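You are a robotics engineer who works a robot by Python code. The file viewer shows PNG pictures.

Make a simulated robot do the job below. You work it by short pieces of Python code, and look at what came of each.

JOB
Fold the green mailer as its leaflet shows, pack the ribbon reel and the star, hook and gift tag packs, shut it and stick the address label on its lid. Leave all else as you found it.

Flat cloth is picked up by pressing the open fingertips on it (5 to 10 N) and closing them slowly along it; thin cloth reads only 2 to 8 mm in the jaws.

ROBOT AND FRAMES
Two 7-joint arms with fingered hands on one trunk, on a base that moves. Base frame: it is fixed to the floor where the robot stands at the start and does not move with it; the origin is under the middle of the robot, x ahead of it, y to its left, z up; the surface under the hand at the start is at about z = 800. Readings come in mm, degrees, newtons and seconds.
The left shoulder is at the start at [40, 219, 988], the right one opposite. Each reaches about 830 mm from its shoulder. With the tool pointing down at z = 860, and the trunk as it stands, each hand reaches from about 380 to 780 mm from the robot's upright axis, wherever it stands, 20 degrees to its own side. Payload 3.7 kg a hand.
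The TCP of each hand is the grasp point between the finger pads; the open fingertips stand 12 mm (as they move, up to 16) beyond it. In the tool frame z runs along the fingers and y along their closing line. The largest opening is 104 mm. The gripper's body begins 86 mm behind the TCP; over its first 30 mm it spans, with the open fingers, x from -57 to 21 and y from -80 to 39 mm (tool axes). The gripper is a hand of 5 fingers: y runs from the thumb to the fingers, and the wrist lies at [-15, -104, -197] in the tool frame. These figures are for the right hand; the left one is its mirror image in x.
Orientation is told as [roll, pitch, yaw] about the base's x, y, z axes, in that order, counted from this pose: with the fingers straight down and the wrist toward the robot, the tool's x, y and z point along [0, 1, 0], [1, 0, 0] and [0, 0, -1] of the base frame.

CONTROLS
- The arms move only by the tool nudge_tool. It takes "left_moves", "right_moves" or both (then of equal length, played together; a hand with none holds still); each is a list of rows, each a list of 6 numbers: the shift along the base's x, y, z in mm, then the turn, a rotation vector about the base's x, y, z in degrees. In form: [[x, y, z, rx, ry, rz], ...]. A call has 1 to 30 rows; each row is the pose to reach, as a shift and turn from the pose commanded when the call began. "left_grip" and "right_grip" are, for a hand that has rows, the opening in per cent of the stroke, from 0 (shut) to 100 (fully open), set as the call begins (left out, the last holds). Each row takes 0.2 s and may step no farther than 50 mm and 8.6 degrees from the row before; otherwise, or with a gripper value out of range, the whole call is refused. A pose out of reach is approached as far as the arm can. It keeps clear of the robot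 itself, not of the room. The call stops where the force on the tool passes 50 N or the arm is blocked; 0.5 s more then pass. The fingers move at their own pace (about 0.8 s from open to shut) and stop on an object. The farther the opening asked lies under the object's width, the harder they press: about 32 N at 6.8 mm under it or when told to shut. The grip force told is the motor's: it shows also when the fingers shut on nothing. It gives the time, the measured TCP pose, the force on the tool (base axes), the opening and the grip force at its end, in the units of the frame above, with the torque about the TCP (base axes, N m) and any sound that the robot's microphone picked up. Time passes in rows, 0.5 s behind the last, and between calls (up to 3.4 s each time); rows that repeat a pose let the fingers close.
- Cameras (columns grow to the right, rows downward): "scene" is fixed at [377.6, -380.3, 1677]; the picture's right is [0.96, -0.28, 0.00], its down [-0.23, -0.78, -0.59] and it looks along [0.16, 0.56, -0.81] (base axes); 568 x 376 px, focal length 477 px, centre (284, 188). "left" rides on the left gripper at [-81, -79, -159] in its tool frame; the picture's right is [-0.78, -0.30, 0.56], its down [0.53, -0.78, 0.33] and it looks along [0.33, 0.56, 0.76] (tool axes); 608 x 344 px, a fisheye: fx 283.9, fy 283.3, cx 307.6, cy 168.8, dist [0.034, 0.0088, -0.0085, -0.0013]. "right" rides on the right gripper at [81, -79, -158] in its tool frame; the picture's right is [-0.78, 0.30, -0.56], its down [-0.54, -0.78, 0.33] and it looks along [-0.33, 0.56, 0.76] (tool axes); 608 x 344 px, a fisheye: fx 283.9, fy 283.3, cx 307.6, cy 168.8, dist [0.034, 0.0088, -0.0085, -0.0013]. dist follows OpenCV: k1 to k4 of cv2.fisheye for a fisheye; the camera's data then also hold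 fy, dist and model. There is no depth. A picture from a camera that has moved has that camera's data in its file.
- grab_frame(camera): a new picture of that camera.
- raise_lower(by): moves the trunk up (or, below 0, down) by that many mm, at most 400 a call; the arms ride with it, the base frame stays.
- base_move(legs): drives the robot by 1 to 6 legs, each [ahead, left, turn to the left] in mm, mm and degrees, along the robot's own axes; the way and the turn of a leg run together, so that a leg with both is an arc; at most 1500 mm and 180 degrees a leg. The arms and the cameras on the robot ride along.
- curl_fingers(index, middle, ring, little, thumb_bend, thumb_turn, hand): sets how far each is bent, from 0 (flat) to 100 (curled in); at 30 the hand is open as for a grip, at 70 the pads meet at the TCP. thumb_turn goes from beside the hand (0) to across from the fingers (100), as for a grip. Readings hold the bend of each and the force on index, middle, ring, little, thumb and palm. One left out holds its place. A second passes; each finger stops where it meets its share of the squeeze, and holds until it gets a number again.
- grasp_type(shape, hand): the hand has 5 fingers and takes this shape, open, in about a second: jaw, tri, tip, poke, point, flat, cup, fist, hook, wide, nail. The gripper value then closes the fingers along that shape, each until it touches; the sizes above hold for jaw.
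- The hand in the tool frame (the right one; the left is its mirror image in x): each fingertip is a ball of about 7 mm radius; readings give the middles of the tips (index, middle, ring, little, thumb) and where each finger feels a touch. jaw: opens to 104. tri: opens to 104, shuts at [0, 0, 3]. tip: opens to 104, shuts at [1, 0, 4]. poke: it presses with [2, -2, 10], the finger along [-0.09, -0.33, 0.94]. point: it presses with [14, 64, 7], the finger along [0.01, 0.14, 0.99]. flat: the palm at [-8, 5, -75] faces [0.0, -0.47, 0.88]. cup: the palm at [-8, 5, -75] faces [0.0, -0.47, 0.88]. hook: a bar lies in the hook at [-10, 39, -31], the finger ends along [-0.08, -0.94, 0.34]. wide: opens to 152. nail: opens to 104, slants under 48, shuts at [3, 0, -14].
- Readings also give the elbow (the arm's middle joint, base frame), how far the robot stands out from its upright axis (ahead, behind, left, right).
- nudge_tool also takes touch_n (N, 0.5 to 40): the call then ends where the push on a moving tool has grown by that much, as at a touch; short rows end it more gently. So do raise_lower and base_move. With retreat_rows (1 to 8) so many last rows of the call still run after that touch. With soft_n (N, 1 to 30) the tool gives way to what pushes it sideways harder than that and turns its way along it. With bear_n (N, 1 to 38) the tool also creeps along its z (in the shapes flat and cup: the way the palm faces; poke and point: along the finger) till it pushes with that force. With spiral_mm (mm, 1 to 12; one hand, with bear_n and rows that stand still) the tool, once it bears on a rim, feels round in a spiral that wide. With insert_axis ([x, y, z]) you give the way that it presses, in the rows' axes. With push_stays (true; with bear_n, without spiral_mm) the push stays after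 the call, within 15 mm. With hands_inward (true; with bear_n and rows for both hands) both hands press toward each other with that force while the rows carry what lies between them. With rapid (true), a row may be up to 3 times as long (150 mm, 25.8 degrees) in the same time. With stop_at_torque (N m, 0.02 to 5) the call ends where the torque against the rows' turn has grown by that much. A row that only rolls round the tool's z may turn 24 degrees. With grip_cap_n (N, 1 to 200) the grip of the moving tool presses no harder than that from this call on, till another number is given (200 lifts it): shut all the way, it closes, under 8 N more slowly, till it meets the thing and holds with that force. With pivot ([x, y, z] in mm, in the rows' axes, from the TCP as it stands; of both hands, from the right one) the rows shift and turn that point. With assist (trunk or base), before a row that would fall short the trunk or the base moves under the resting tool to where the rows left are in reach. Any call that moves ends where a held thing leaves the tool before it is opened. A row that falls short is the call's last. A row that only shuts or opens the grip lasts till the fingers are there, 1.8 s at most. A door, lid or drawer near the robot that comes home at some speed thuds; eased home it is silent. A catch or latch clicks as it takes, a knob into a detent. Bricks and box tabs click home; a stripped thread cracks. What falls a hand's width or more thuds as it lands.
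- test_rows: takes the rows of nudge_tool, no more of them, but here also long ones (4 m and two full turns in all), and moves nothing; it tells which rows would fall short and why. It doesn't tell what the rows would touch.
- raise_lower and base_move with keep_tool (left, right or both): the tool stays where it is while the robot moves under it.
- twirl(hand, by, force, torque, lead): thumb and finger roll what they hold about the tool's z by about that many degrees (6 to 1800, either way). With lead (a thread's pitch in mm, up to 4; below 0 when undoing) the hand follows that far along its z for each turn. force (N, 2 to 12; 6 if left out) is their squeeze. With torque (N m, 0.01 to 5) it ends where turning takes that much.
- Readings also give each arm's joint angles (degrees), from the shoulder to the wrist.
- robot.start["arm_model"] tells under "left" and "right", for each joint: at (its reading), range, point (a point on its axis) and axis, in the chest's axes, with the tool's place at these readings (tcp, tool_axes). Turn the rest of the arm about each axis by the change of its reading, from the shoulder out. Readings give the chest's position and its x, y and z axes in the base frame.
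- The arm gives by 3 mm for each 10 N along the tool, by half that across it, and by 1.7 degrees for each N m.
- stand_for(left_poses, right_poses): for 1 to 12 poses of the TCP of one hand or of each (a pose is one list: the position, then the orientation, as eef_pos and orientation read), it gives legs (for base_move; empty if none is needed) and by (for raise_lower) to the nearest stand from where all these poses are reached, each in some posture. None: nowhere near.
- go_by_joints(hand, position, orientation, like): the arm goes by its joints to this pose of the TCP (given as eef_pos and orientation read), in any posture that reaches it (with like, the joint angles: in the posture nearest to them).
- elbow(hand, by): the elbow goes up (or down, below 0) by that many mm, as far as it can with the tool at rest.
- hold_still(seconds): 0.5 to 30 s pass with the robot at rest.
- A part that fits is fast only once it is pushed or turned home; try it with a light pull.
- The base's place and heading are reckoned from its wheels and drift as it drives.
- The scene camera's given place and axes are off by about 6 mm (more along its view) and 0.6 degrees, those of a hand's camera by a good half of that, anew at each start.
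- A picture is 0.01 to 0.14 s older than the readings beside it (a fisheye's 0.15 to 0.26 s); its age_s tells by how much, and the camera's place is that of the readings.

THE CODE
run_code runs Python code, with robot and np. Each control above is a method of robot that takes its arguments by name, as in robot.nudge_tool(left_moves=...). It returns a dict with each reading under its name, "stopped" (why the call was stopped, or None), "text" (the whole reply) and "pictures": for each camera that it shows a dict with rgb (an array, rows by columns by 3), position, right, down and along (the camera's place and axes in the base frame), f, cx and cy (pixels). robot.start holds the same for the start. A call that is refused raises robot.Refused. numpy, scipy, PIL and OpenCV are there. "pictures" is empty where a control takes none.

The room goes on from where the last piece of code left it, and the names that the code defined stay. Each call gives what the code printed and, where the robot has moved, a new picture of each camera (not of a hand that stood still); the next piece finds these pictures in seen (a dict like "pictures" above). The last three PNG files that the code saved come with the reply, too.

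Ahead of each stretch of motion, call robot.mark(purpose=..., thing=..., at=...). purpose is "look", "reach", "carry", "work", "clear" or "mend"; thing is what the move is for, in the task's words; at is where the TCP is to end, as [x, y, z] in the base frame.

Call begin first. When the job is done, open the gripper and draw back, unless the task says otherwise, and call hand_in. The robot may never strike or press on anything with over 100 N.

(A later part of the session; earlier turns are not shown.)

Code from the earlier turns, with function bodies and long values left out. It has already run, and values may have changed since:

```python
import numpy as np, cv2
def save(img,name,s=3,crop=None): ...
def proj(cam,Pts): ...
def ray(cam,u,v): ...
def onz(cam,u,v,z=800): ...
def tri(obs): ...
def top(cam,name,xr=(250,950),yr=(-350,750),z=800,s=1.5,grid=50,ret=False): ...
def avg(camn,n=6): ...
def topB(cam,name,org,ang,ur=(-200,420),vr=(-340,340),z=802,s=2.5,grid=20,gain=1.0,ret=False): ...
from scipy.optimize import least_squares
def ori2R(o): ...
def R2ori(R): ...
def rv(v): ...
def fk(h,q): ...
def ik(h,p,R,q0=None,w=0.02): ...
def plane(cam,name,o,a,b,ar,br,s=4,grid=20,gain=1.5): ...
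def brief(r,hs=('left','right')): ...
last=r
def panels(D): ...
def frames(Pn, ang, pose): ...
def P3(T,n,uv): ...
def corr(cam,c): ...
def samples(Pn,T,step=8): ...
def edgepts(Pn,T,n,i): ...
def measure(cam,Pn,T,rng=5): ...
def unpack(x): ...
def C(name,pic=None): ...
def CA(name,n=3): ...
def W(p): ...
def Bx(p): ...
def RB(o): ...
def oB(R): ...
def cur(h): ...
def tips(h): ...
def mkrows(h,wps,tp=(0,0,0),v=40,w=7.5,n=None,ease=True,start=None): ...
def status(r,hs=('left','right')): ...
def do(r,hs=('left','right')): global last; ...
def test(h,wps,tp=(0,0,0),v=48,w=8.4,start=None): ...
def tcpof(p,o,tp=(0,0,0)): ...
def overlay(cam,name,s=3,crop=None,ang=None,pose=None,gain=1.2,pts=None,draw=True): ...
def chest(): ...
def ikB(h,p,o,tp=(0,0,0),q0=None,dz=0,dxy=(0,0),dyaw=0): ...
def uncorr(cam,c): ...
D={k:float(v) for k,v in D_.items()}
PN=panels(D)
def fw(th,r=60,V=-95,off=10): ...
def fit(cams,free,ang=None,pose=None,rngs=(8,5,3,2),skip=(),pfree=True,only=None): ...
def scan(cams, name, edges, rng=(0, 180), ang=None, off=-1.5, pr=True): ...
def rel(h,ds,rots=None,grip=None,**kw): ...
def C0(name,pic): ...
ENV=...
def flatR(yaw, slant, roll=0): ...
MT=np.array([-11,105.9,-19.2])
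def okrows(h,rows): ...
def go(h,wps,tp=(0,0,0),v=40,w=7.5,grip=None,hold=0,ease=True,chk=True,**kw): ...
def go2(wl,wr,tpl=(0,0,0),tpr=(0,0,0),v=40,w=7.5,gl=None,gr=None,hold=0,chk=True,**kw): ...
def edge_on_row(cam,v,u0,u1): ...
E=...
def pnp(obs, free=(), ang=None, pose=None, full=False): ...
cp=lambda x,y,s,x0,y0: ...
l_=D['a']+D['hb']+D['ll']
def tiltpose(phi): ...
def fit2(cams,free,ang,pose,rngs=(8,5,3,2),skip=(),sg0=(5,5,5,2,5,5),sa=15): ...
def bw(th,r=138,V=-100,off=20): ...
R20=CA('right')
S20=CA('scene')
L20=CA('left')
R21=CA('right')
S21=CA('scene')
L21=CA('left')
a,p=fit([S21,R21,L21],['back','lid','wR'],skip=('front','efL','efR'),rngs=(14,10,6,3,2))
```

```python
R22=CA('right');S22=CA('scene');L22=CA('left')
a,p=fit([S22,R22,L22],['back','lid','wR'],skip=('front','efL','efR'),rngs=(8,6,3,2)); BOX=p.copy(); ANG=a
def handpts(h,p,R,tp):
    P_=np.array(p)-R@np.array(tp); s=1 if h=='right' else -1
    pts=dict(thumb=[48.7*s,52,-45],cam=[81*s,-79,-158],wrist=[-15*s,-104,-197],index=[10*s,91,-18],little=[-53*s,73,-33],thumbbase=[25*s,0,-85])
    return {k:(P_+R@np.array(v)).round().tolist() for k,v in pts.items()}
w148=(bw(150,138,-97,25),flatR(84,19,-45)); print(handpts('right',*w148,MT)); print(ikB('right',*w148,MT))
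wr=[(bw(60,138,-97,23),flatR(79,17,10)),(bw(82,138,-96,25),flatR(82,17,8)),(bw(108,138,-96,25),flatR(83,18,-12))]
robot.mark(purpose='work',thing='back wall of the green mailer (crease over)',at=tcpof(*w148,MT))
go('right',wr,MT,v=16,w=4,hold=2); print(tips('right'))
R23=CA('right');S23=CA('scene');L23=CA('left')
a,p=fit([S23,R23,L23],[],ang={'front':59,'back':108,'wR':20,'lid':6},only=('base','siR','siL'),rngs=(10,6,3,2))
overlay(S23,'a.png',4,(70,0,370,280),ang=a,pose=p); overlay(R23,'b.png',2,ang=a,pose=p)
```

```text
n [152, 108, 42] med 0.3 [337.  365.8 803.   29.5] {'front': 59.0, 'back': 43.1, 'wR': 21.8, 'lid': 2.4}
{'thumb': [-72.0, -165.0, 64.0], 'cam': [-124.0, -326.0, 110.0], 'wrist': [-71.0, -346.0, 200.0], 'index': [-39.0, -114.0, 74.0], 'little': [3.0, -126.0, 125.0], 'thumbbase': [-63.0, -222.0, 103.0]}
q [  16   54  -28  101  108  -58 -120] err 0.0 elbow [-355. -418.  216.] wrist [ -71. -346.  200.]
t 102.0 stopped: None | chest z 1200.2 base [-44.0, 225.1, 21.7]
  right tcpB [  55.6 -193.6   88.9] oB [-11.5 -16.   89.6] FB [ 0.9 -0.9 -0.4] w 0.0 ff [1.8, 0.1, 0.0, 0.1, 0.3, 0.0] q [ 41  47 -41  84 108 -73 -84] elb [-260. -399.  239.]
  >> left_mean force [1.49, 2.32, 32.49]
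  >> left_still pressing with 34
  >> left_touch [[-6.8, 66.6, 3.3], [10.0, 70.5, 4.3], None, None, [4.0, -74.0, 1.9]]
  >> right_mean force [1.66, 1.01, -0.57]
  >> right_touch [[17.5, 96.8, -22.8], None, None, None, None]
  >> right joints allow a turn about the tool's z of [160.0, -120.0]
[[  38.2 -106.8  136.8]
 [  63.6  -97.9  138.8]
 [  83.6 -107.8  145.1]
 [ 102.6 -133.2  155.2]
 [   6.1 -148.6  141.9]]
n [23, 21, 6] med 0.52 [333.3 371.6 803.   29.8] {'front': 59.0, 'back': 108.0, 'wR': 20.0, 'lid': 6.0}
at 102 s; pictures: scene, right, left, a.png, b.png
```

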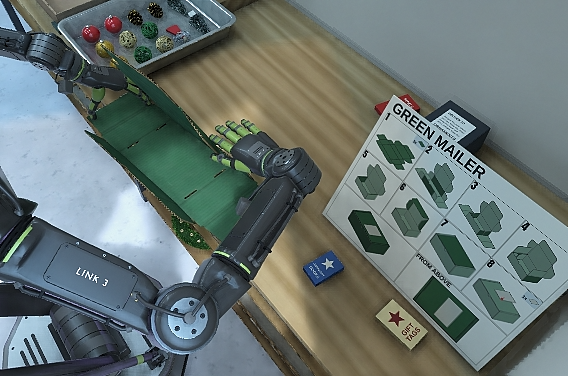

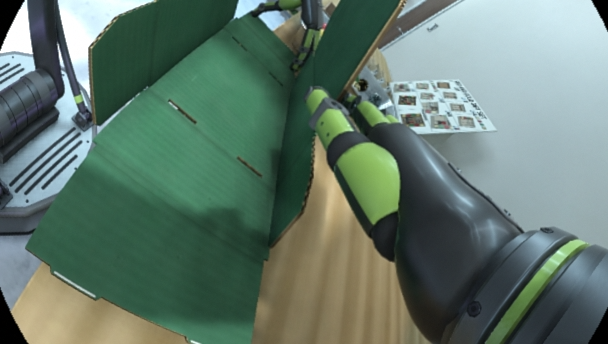

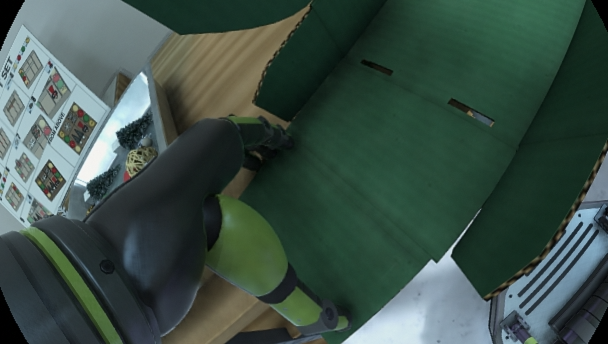

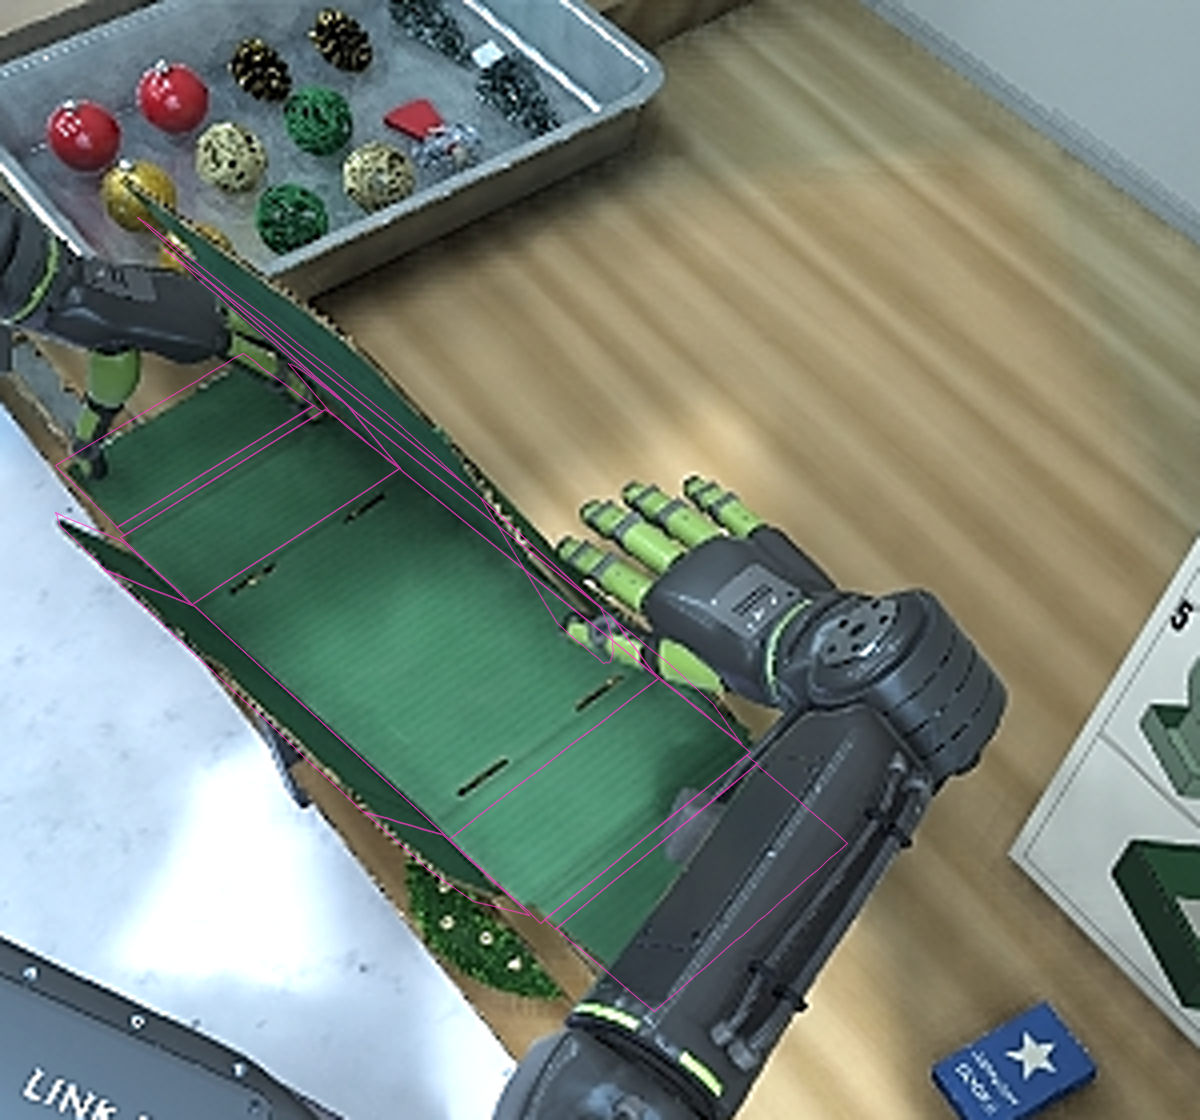

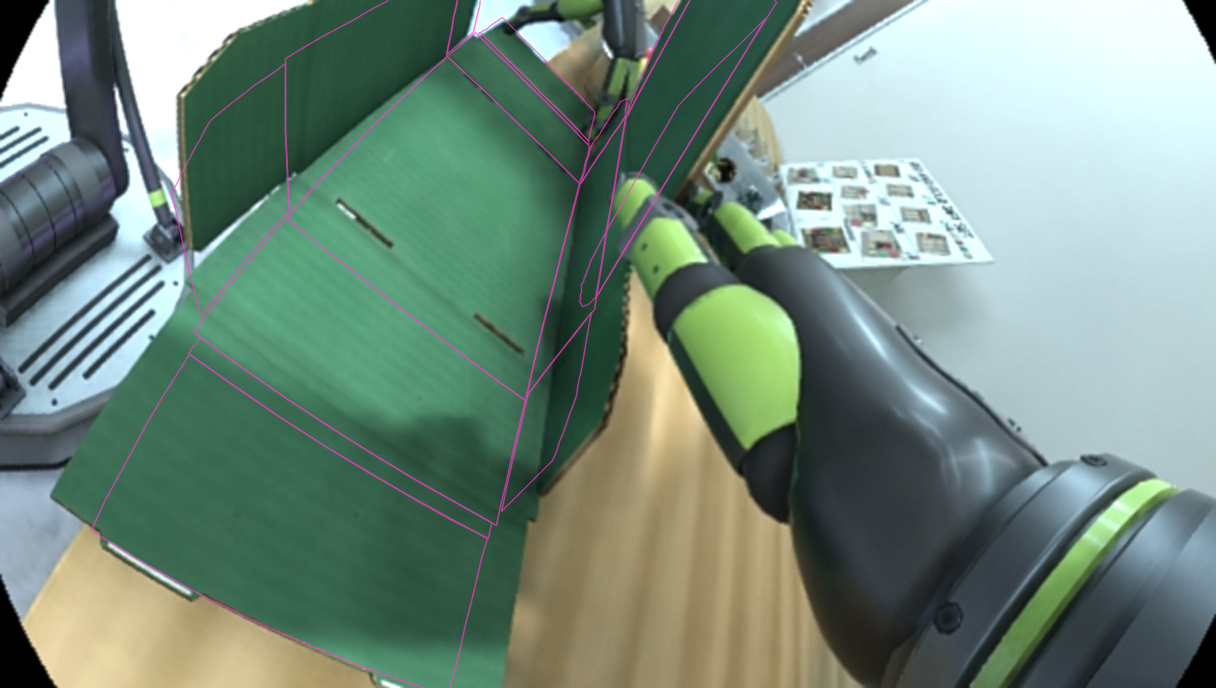

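```python
def pnp6(obs,free,ang,pose,sg0=(10,10,20,5,10,20)):
    ang=dict(ang); z0=np.r_[pose,[ang.get(k,0) for k in free]]; sg=np.r_[sg0,np.full(len(free),30.)]
    def un(z):
        a=dict(ang); a.update(zip(free,z[6:])); return a,z[:6]
    def res(z):
        a,p=un(z); T=frames(PN,a,p); return np.concatenate([proj(c,P3(T,n,q))[0]-np.array(px) for c,n,q,px in obs]+[(z-z0)/sg])
    s=least_squares(res,z0); a,p=un(s.x); print('res',s.fun[:2*len(obs)].round(1),p,{k:round(float(v),1) for k,v in a.items()}); return a,p
k_=D['a']+D['hb']
obs=[(R23,'base',(-41.5,-114),cp(365,223,2,0,0)),(R23,'base',(41.5,-114),cp(499,333,2,0,0)),(S23,'base',(-41.5,-114),cp(484,777,4,70,0)),(S23,'base',(41.5,-114),cp(598,694,4,70,0)),(S23,'base',(-41.5,114),cp(252,580,4,70,0)),(S23,'base',(41.5,114),cp(365,508,4,70,0)),
(L23,'base',(-41.5,114),(471,112)),(L23,'base',(41.5,114),(377,68)),(R23,'siR',(-72,-280),cp(52,495,2,0,0)),(R23,'ebR',(81,-191),cp(543,494,2,0,0)),(R23,'ebR',(k_-18,-191),cp(607,425,2,0,0))]
a,p=pnp6(obs,['back','soR','ebR'],{'front':59,'back':104,'wR':20,'lid':6},np.r_[BOX,0,0])
overlay(R23,'b.png',2,ang=a,pose=p); overlay(S23,'a.png',3,(70,0,370,280),ang=a,pose=p)
```

```text
res [-0.4 -0.5 -0.3  0.2 -0.7 -0.4  0.2 -0.9  0.2 -0.4  0.1 -0.2  0.4  0.6 -0.4 -0.4  0.5  0.  -0.8  2.3  0.5 -1.2] [333.6 363.8 819.2  28.4   0.   -5.9] {'front': 59.0, 'back': 109.0, 'wR': 20.0, 'lid': 6.0, 'soR': -1.9, 'ebR': -1.7}
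at 102 s; pictures: b.png, a.png
```

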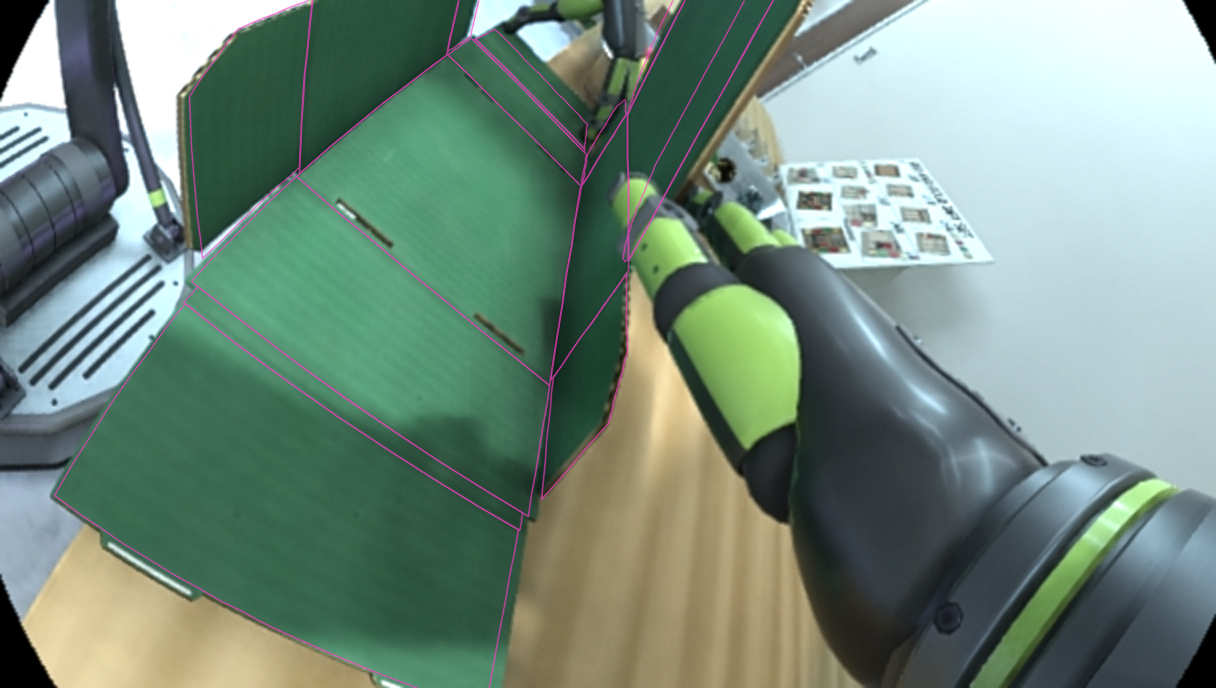

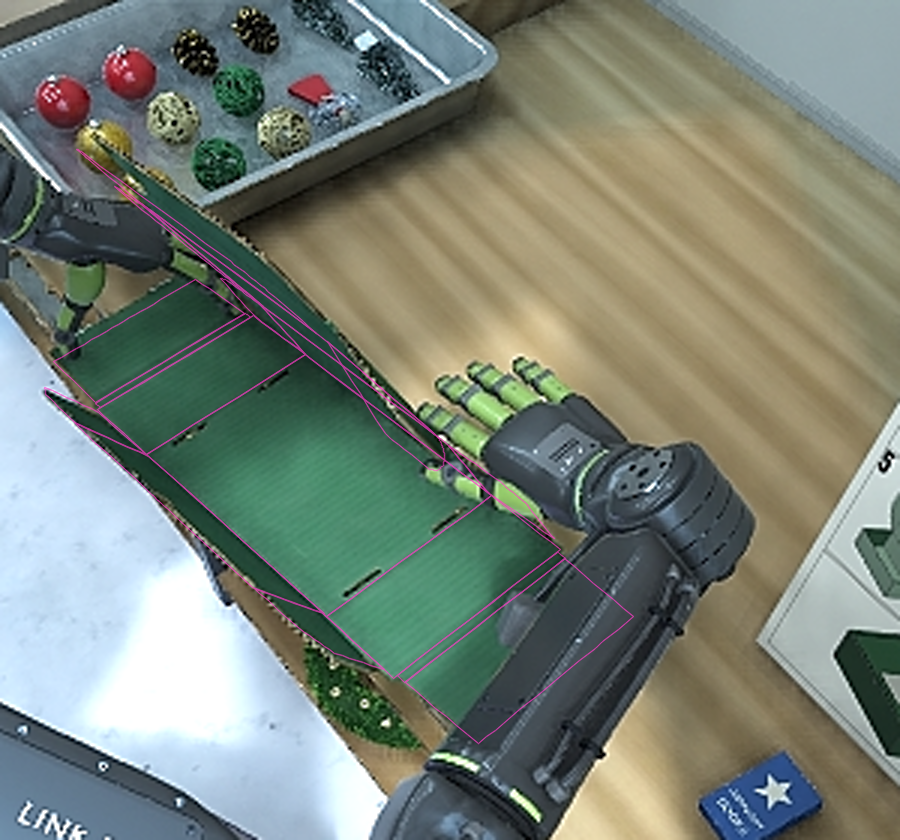

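```python
BOX[:2]=[335,364]; BOX[3]=28.6
wr=[(bw(122,130,-95,25),flatR(83,18,-24)),(bw(138,128,-95,24),flatR(84,19,-36)),(bw(153,128,-95,24),flatR(84,19,-46))]
go('right',wr,MT,v=10,w=4,hold=1,touch_n=6); print(tips('right'))
R24=CA('right');S24=CA('scene');L24=CA('left')
overlay(R24,'b.png',2,ang={'front':59,'back':145,'wR':20,'lid':8}); overlay(L24,'a.png',2,ang={'front':59,'back':145,'wR':20,'lid':8})
```

```text
t 105.7 stopped: stopped in row 14 (right hand): the force on the tool changed by as much as was asked; the commanded pose now lies on the row's line, as far along as the tool got | chest z 1199.8 base [-44.0, 225.1, 21.7]
  right tcpB [  12.9 -191.3   52. ] oB [-43.6  -7.9 108.2] FB [ 2.4 -0.8  4. ] w 96.2 ff [5.6, 0.0, 0.1, 0.0, 1.9, 0.0] q [  16   56  -31  100  112  -54 -124] elb [-349. -425.  221.]
  >> left_still pressing with 34
  >> left_touch [None, [9.7, 67.3, 4.9], None, None, [6.1, -74.0, 1.8]]
  >> right_touch [[15.6, 99.0, -22.9], None, None, None, [30.8, 49.3, -54.7]]
  >> right joints allow a turn about the tool's z of [230.0, -200.0]
  >> stopped in row 14 (right hand) the force on the tool changed by as much as was asked; the commanded pose now lies on the row's line, as far along as the tool got
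[[ -40.  -110.5   75.4]
 [ -23.8  -96.3   88.5]
 [  -9.  -102.   105.4]
 [   5.8 -123.1  126.5]
 [ -62.2 -158.2   66.9]]
at 106 s; pictures: scene, right, b.png, a.png
```

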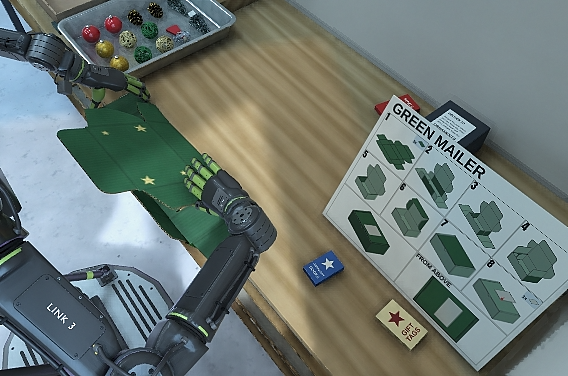

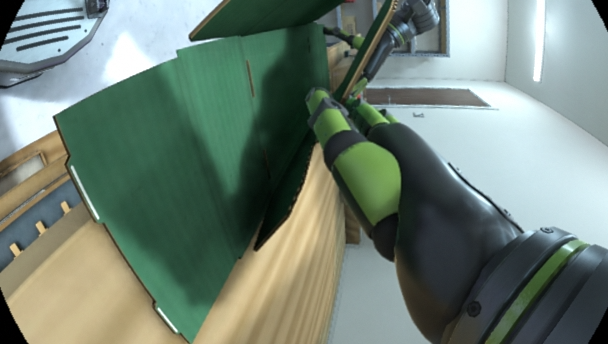

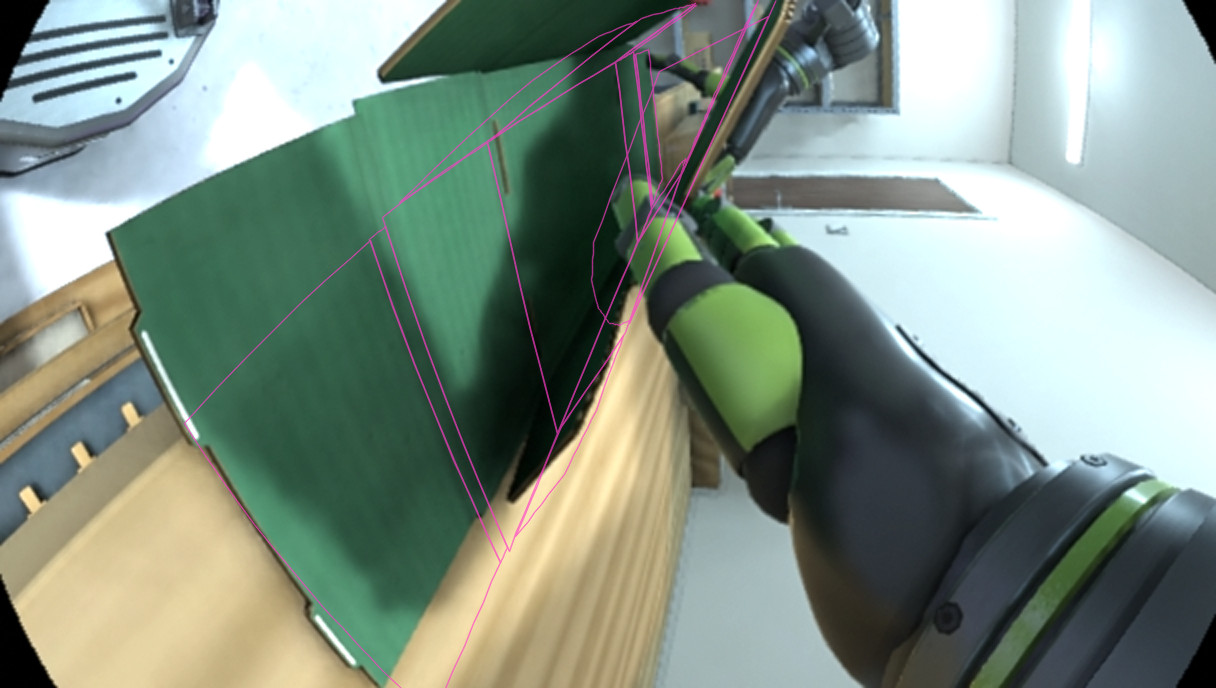

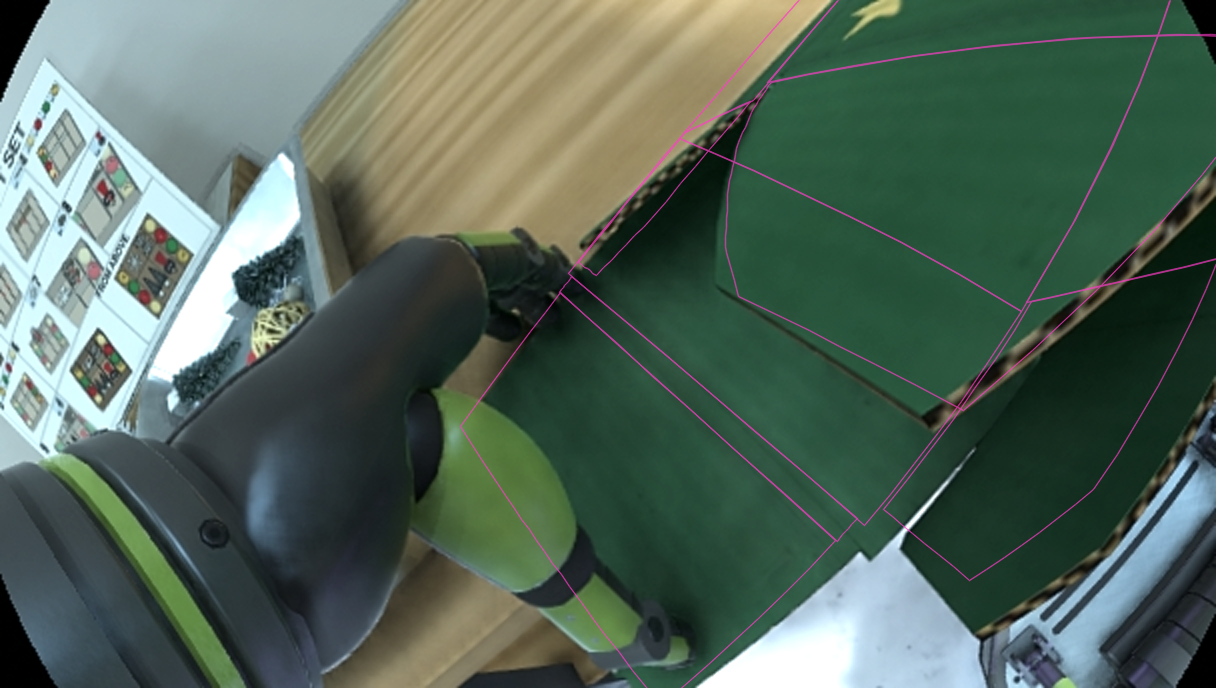

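```python
obs=[(R24,'siR',(-72,-280),cp(110,234,2,0,0)),(R24,'siR',(72,-280),cp(385,683,2,0,0)),(R24,'soR',(-78,-197.5),cp(354,100,2,0,0)),(R24,'base',(-41.5,-114),cp(501,157,2,0,0)),
(L24,'soL',(-78,197.5),cp(869,560,2,0,0)),(L24,'wL',(l_-30,D['wl']),cp(921,414,2,0,0)),(L24,'wL',(k_+67,D['wl']),cp(718,287,2,0,0)),(L24,'lid',(k_,110),cp(767,86,2,0,0))]
a,p=pnp6(obs,['back','lid'],{'front':59,'back':135,'wR':20,'lid':12},np.r_[BOX,0,0],sg0=(30,30,3,10,2,2))
overlay(R24,'b.png',2,ang=a,pose=p); overlay(L24,'a.png',2,ang=a,pose=p); overlay(S24,'c.png',4,(30,60,300,280),ang=a,pose=p)
```

```text
res [-0.2  0.9 -2.1 -0.4  2.   2.1 -1.3 -0.3  1.2 -0.8 -0.8  1.7 -3.3  0.3  7.2 -5. ] [316.9 355.7 801.7  25.   -0.3   0.2] {'front': 59.0, 'back': 138.9, 'wR': 20.0, 'lid': 9.4}
at 106 s; pictures: b.png, a.png, c.png
```

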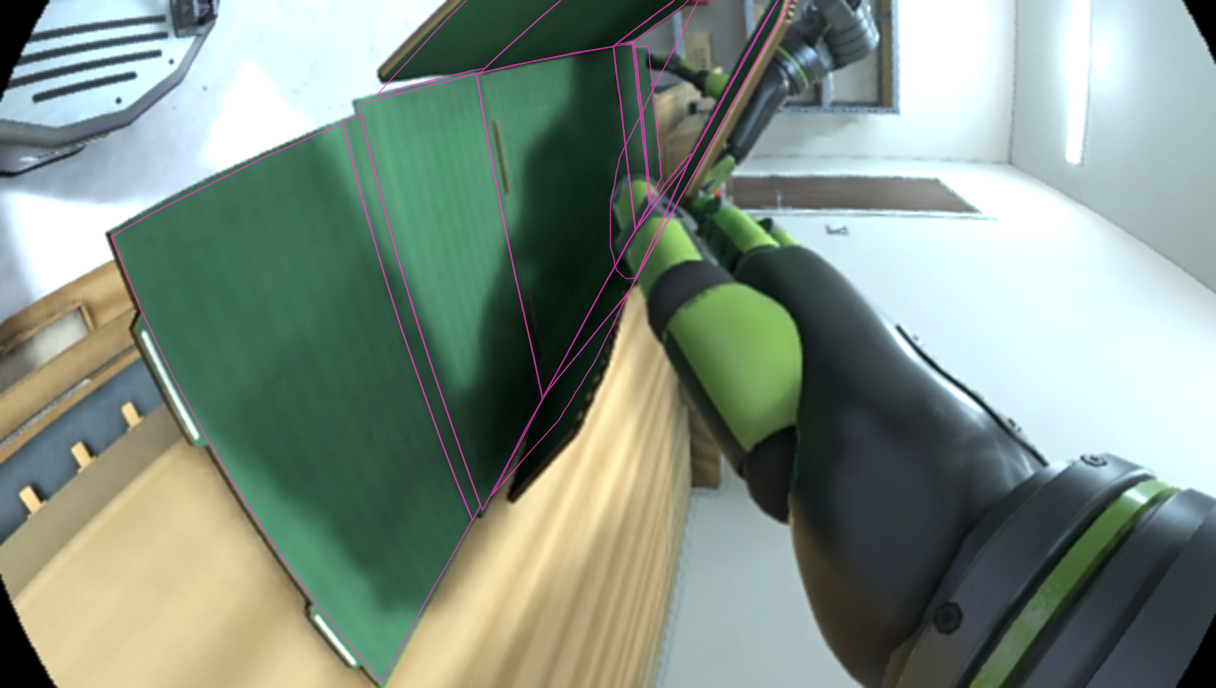

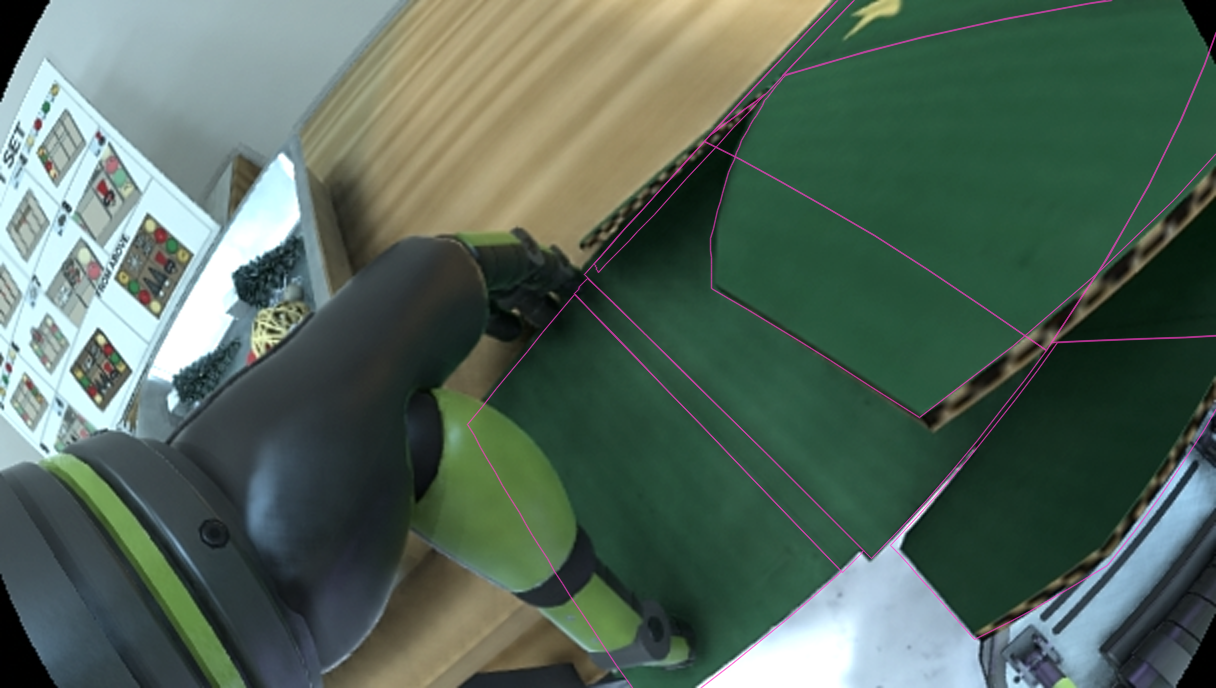

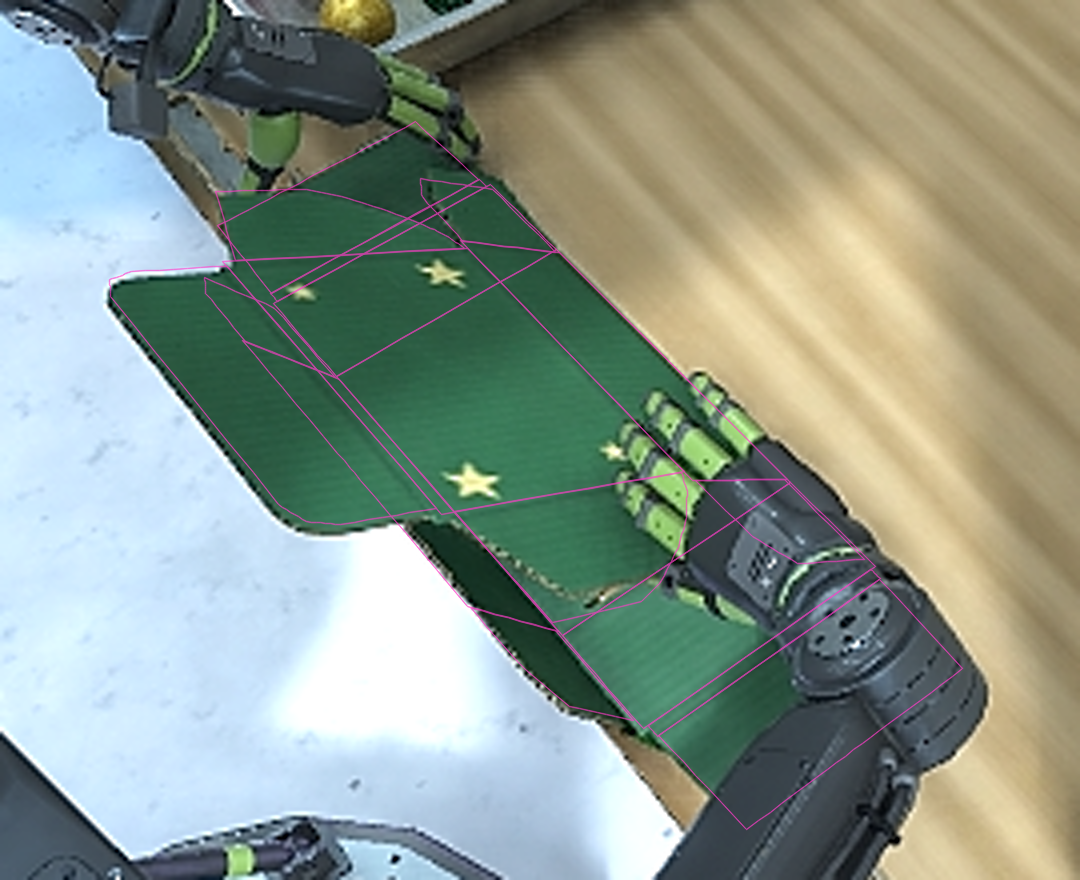

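```python
BOX=np.r_[p[0],p[1],803,p[3]]; print(tips('left'),'edge',Bx(E)[[0,3,5,10]])
for _ in range(2):
    r=robot.hold_still(seconds=3); print(r['right_ft_force'],r.get('right_mean force'),r['right_finger forces'],r['left_finger forces'])
do(r)
```

```text
[[ 70.6 205.    7.5]
 [ 73.8 219.5   5.2]
 [ 81.4 236.4   8.9]
 [ 84.2 252.1  28.1]
 [-56.6 255.6   5.3]] edge [[ -24.3 -141.8   -3. ]
 [ -18.6   -3.7   -3. ]
 [ -15.9   62.2   -3. ]
 [ -32.7 -306.4   -3. ]]
[0.7, 0.4, 2.4] [2.06, 0.58, 2.97] [4.4, 0.0, 0.0, 0.0, 1.8, 0.0] [0.1, 16.7, 0.0, 0.0, 18.9, 0.1]
[2.3, 0.5, 3.4] [1.73, 0.34, 2.8] [4.1, 0.1, 0.0, 0.1, 1.8, 0.0] [0.1, 15.5, 0.0, 0.0, 19.3, 0.1]
t 111.8 stopped: None | chest z 1200.1 base [-44.1, 225.1, 21.7]
  left tcpB [  7.  232.9   4.8] oB [ -2.4  -0.8 -18.9] FB [ 0.7 -2.8 35.2] w 122.7 ff [0.1, 15.5, 0.0, 0.0, 19.3, 0.1] q [ 11  61 -43 125  26 -54  45] elb [-265.  517.  239.]
  right tcpB [  43.9 -190.2   51.9] oB [-43.6  -7.8 111.9] FB [ 2.3 -0.5  3.4] w 96.2 ff [4.1, 0.1, 0.0, 0.1, 1.8, 0.0] q [  16   56  -31  100  111  -54 -123] elb [-299. -450.  221.]
  >> left_mean force [3.16, -2.74, 34.38]
  >> left_still pressing with 34
  >> left_touch [None, [11.0, 67.6, 4.0], None, None, [7.9, -72.5, 1.8]]
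  >> right_mean force [1.73, 0.34, 2.8]
  >> right_touch [[16.3, 98.6, -23.4], None, None, None, [32.6, 49.7, -56.3]]
at 112 s; pictures: scene
```

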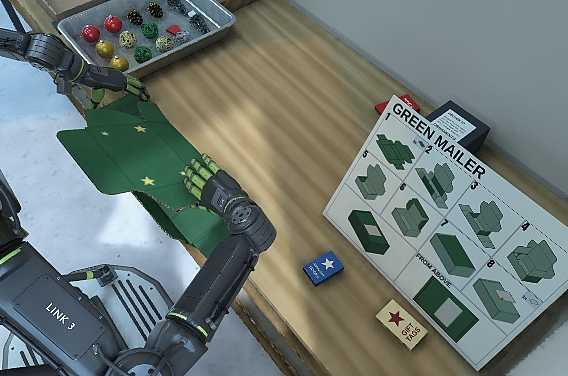

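```python
print(tips('right')[1])
wr=[(bw(128,122,-104,26),flatR(86,19,-32)),(bw(104,126,-116,27),flatR(85,18,-12)),(bw(84,130,-150,30),flatR(82,19,2)),(bw(76,132,-205,32),flatR(76,24,5)),([125,-240,125],flatR(70,30,5))]
robot.mark(purpose='clear',thing='back wall of the green mailer',at=tcpof(*wr[-1],MT))
go('right',wr,MT,v=18,w=5,hold=1)
R25=CA('right');S25=CA('scene');L25=CA('left')
a,p=fit([S25,R25,L25],['back','lid','wR','ebR','ebL'],ang={'front':59,'back':72,'wR':15,'lid':2},skip=('front','efL','efR'),rngs=(14,10,6,3,2))
overlay(S25,'a.png',4,(50,0,370,280),ang=a,pose=p); overlay(R25,'b.png',2,ang=a,pose=p); overlay(L25,'c.png',2,ang=a,pose=p)
```

```text
[  1.1 -97.6  88.2]
t 116.6 stopped: None | chest z 1199.0 base [-44.0, 225.1, 21.7]
  right tcpB [  76.5 -330.3   94.6] oB [ 4.6 -4.2 68.2] FB [ 0.8 -0.6 -0.3] w 96.2 ff [0.0, 0.1, 0.0, 0.0, 0.0, 0.1] q [ 45  59 -42  76 106 -77 -66] elb [-230. -457.  286.]
  >> left_still pressing with 34
  >> left_touch [None, [11.1, 67.2, 3.4], None, None, [7.2, -74.2, 2.5]]
  >> right joints allow a turn about the tool's z of [220.0, -110.0]
n [150, 67, 27] med 0.27 [318.5 355.7 803.   25.4] {'front': 59.0, 'back': 77.8, 'wR': 6.5, 'lid': 0.5, 'ebR': -0.9, 'ebL': -1.2}
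at 117 s; pictures: scene, right, a.png, b.png, c.png
```

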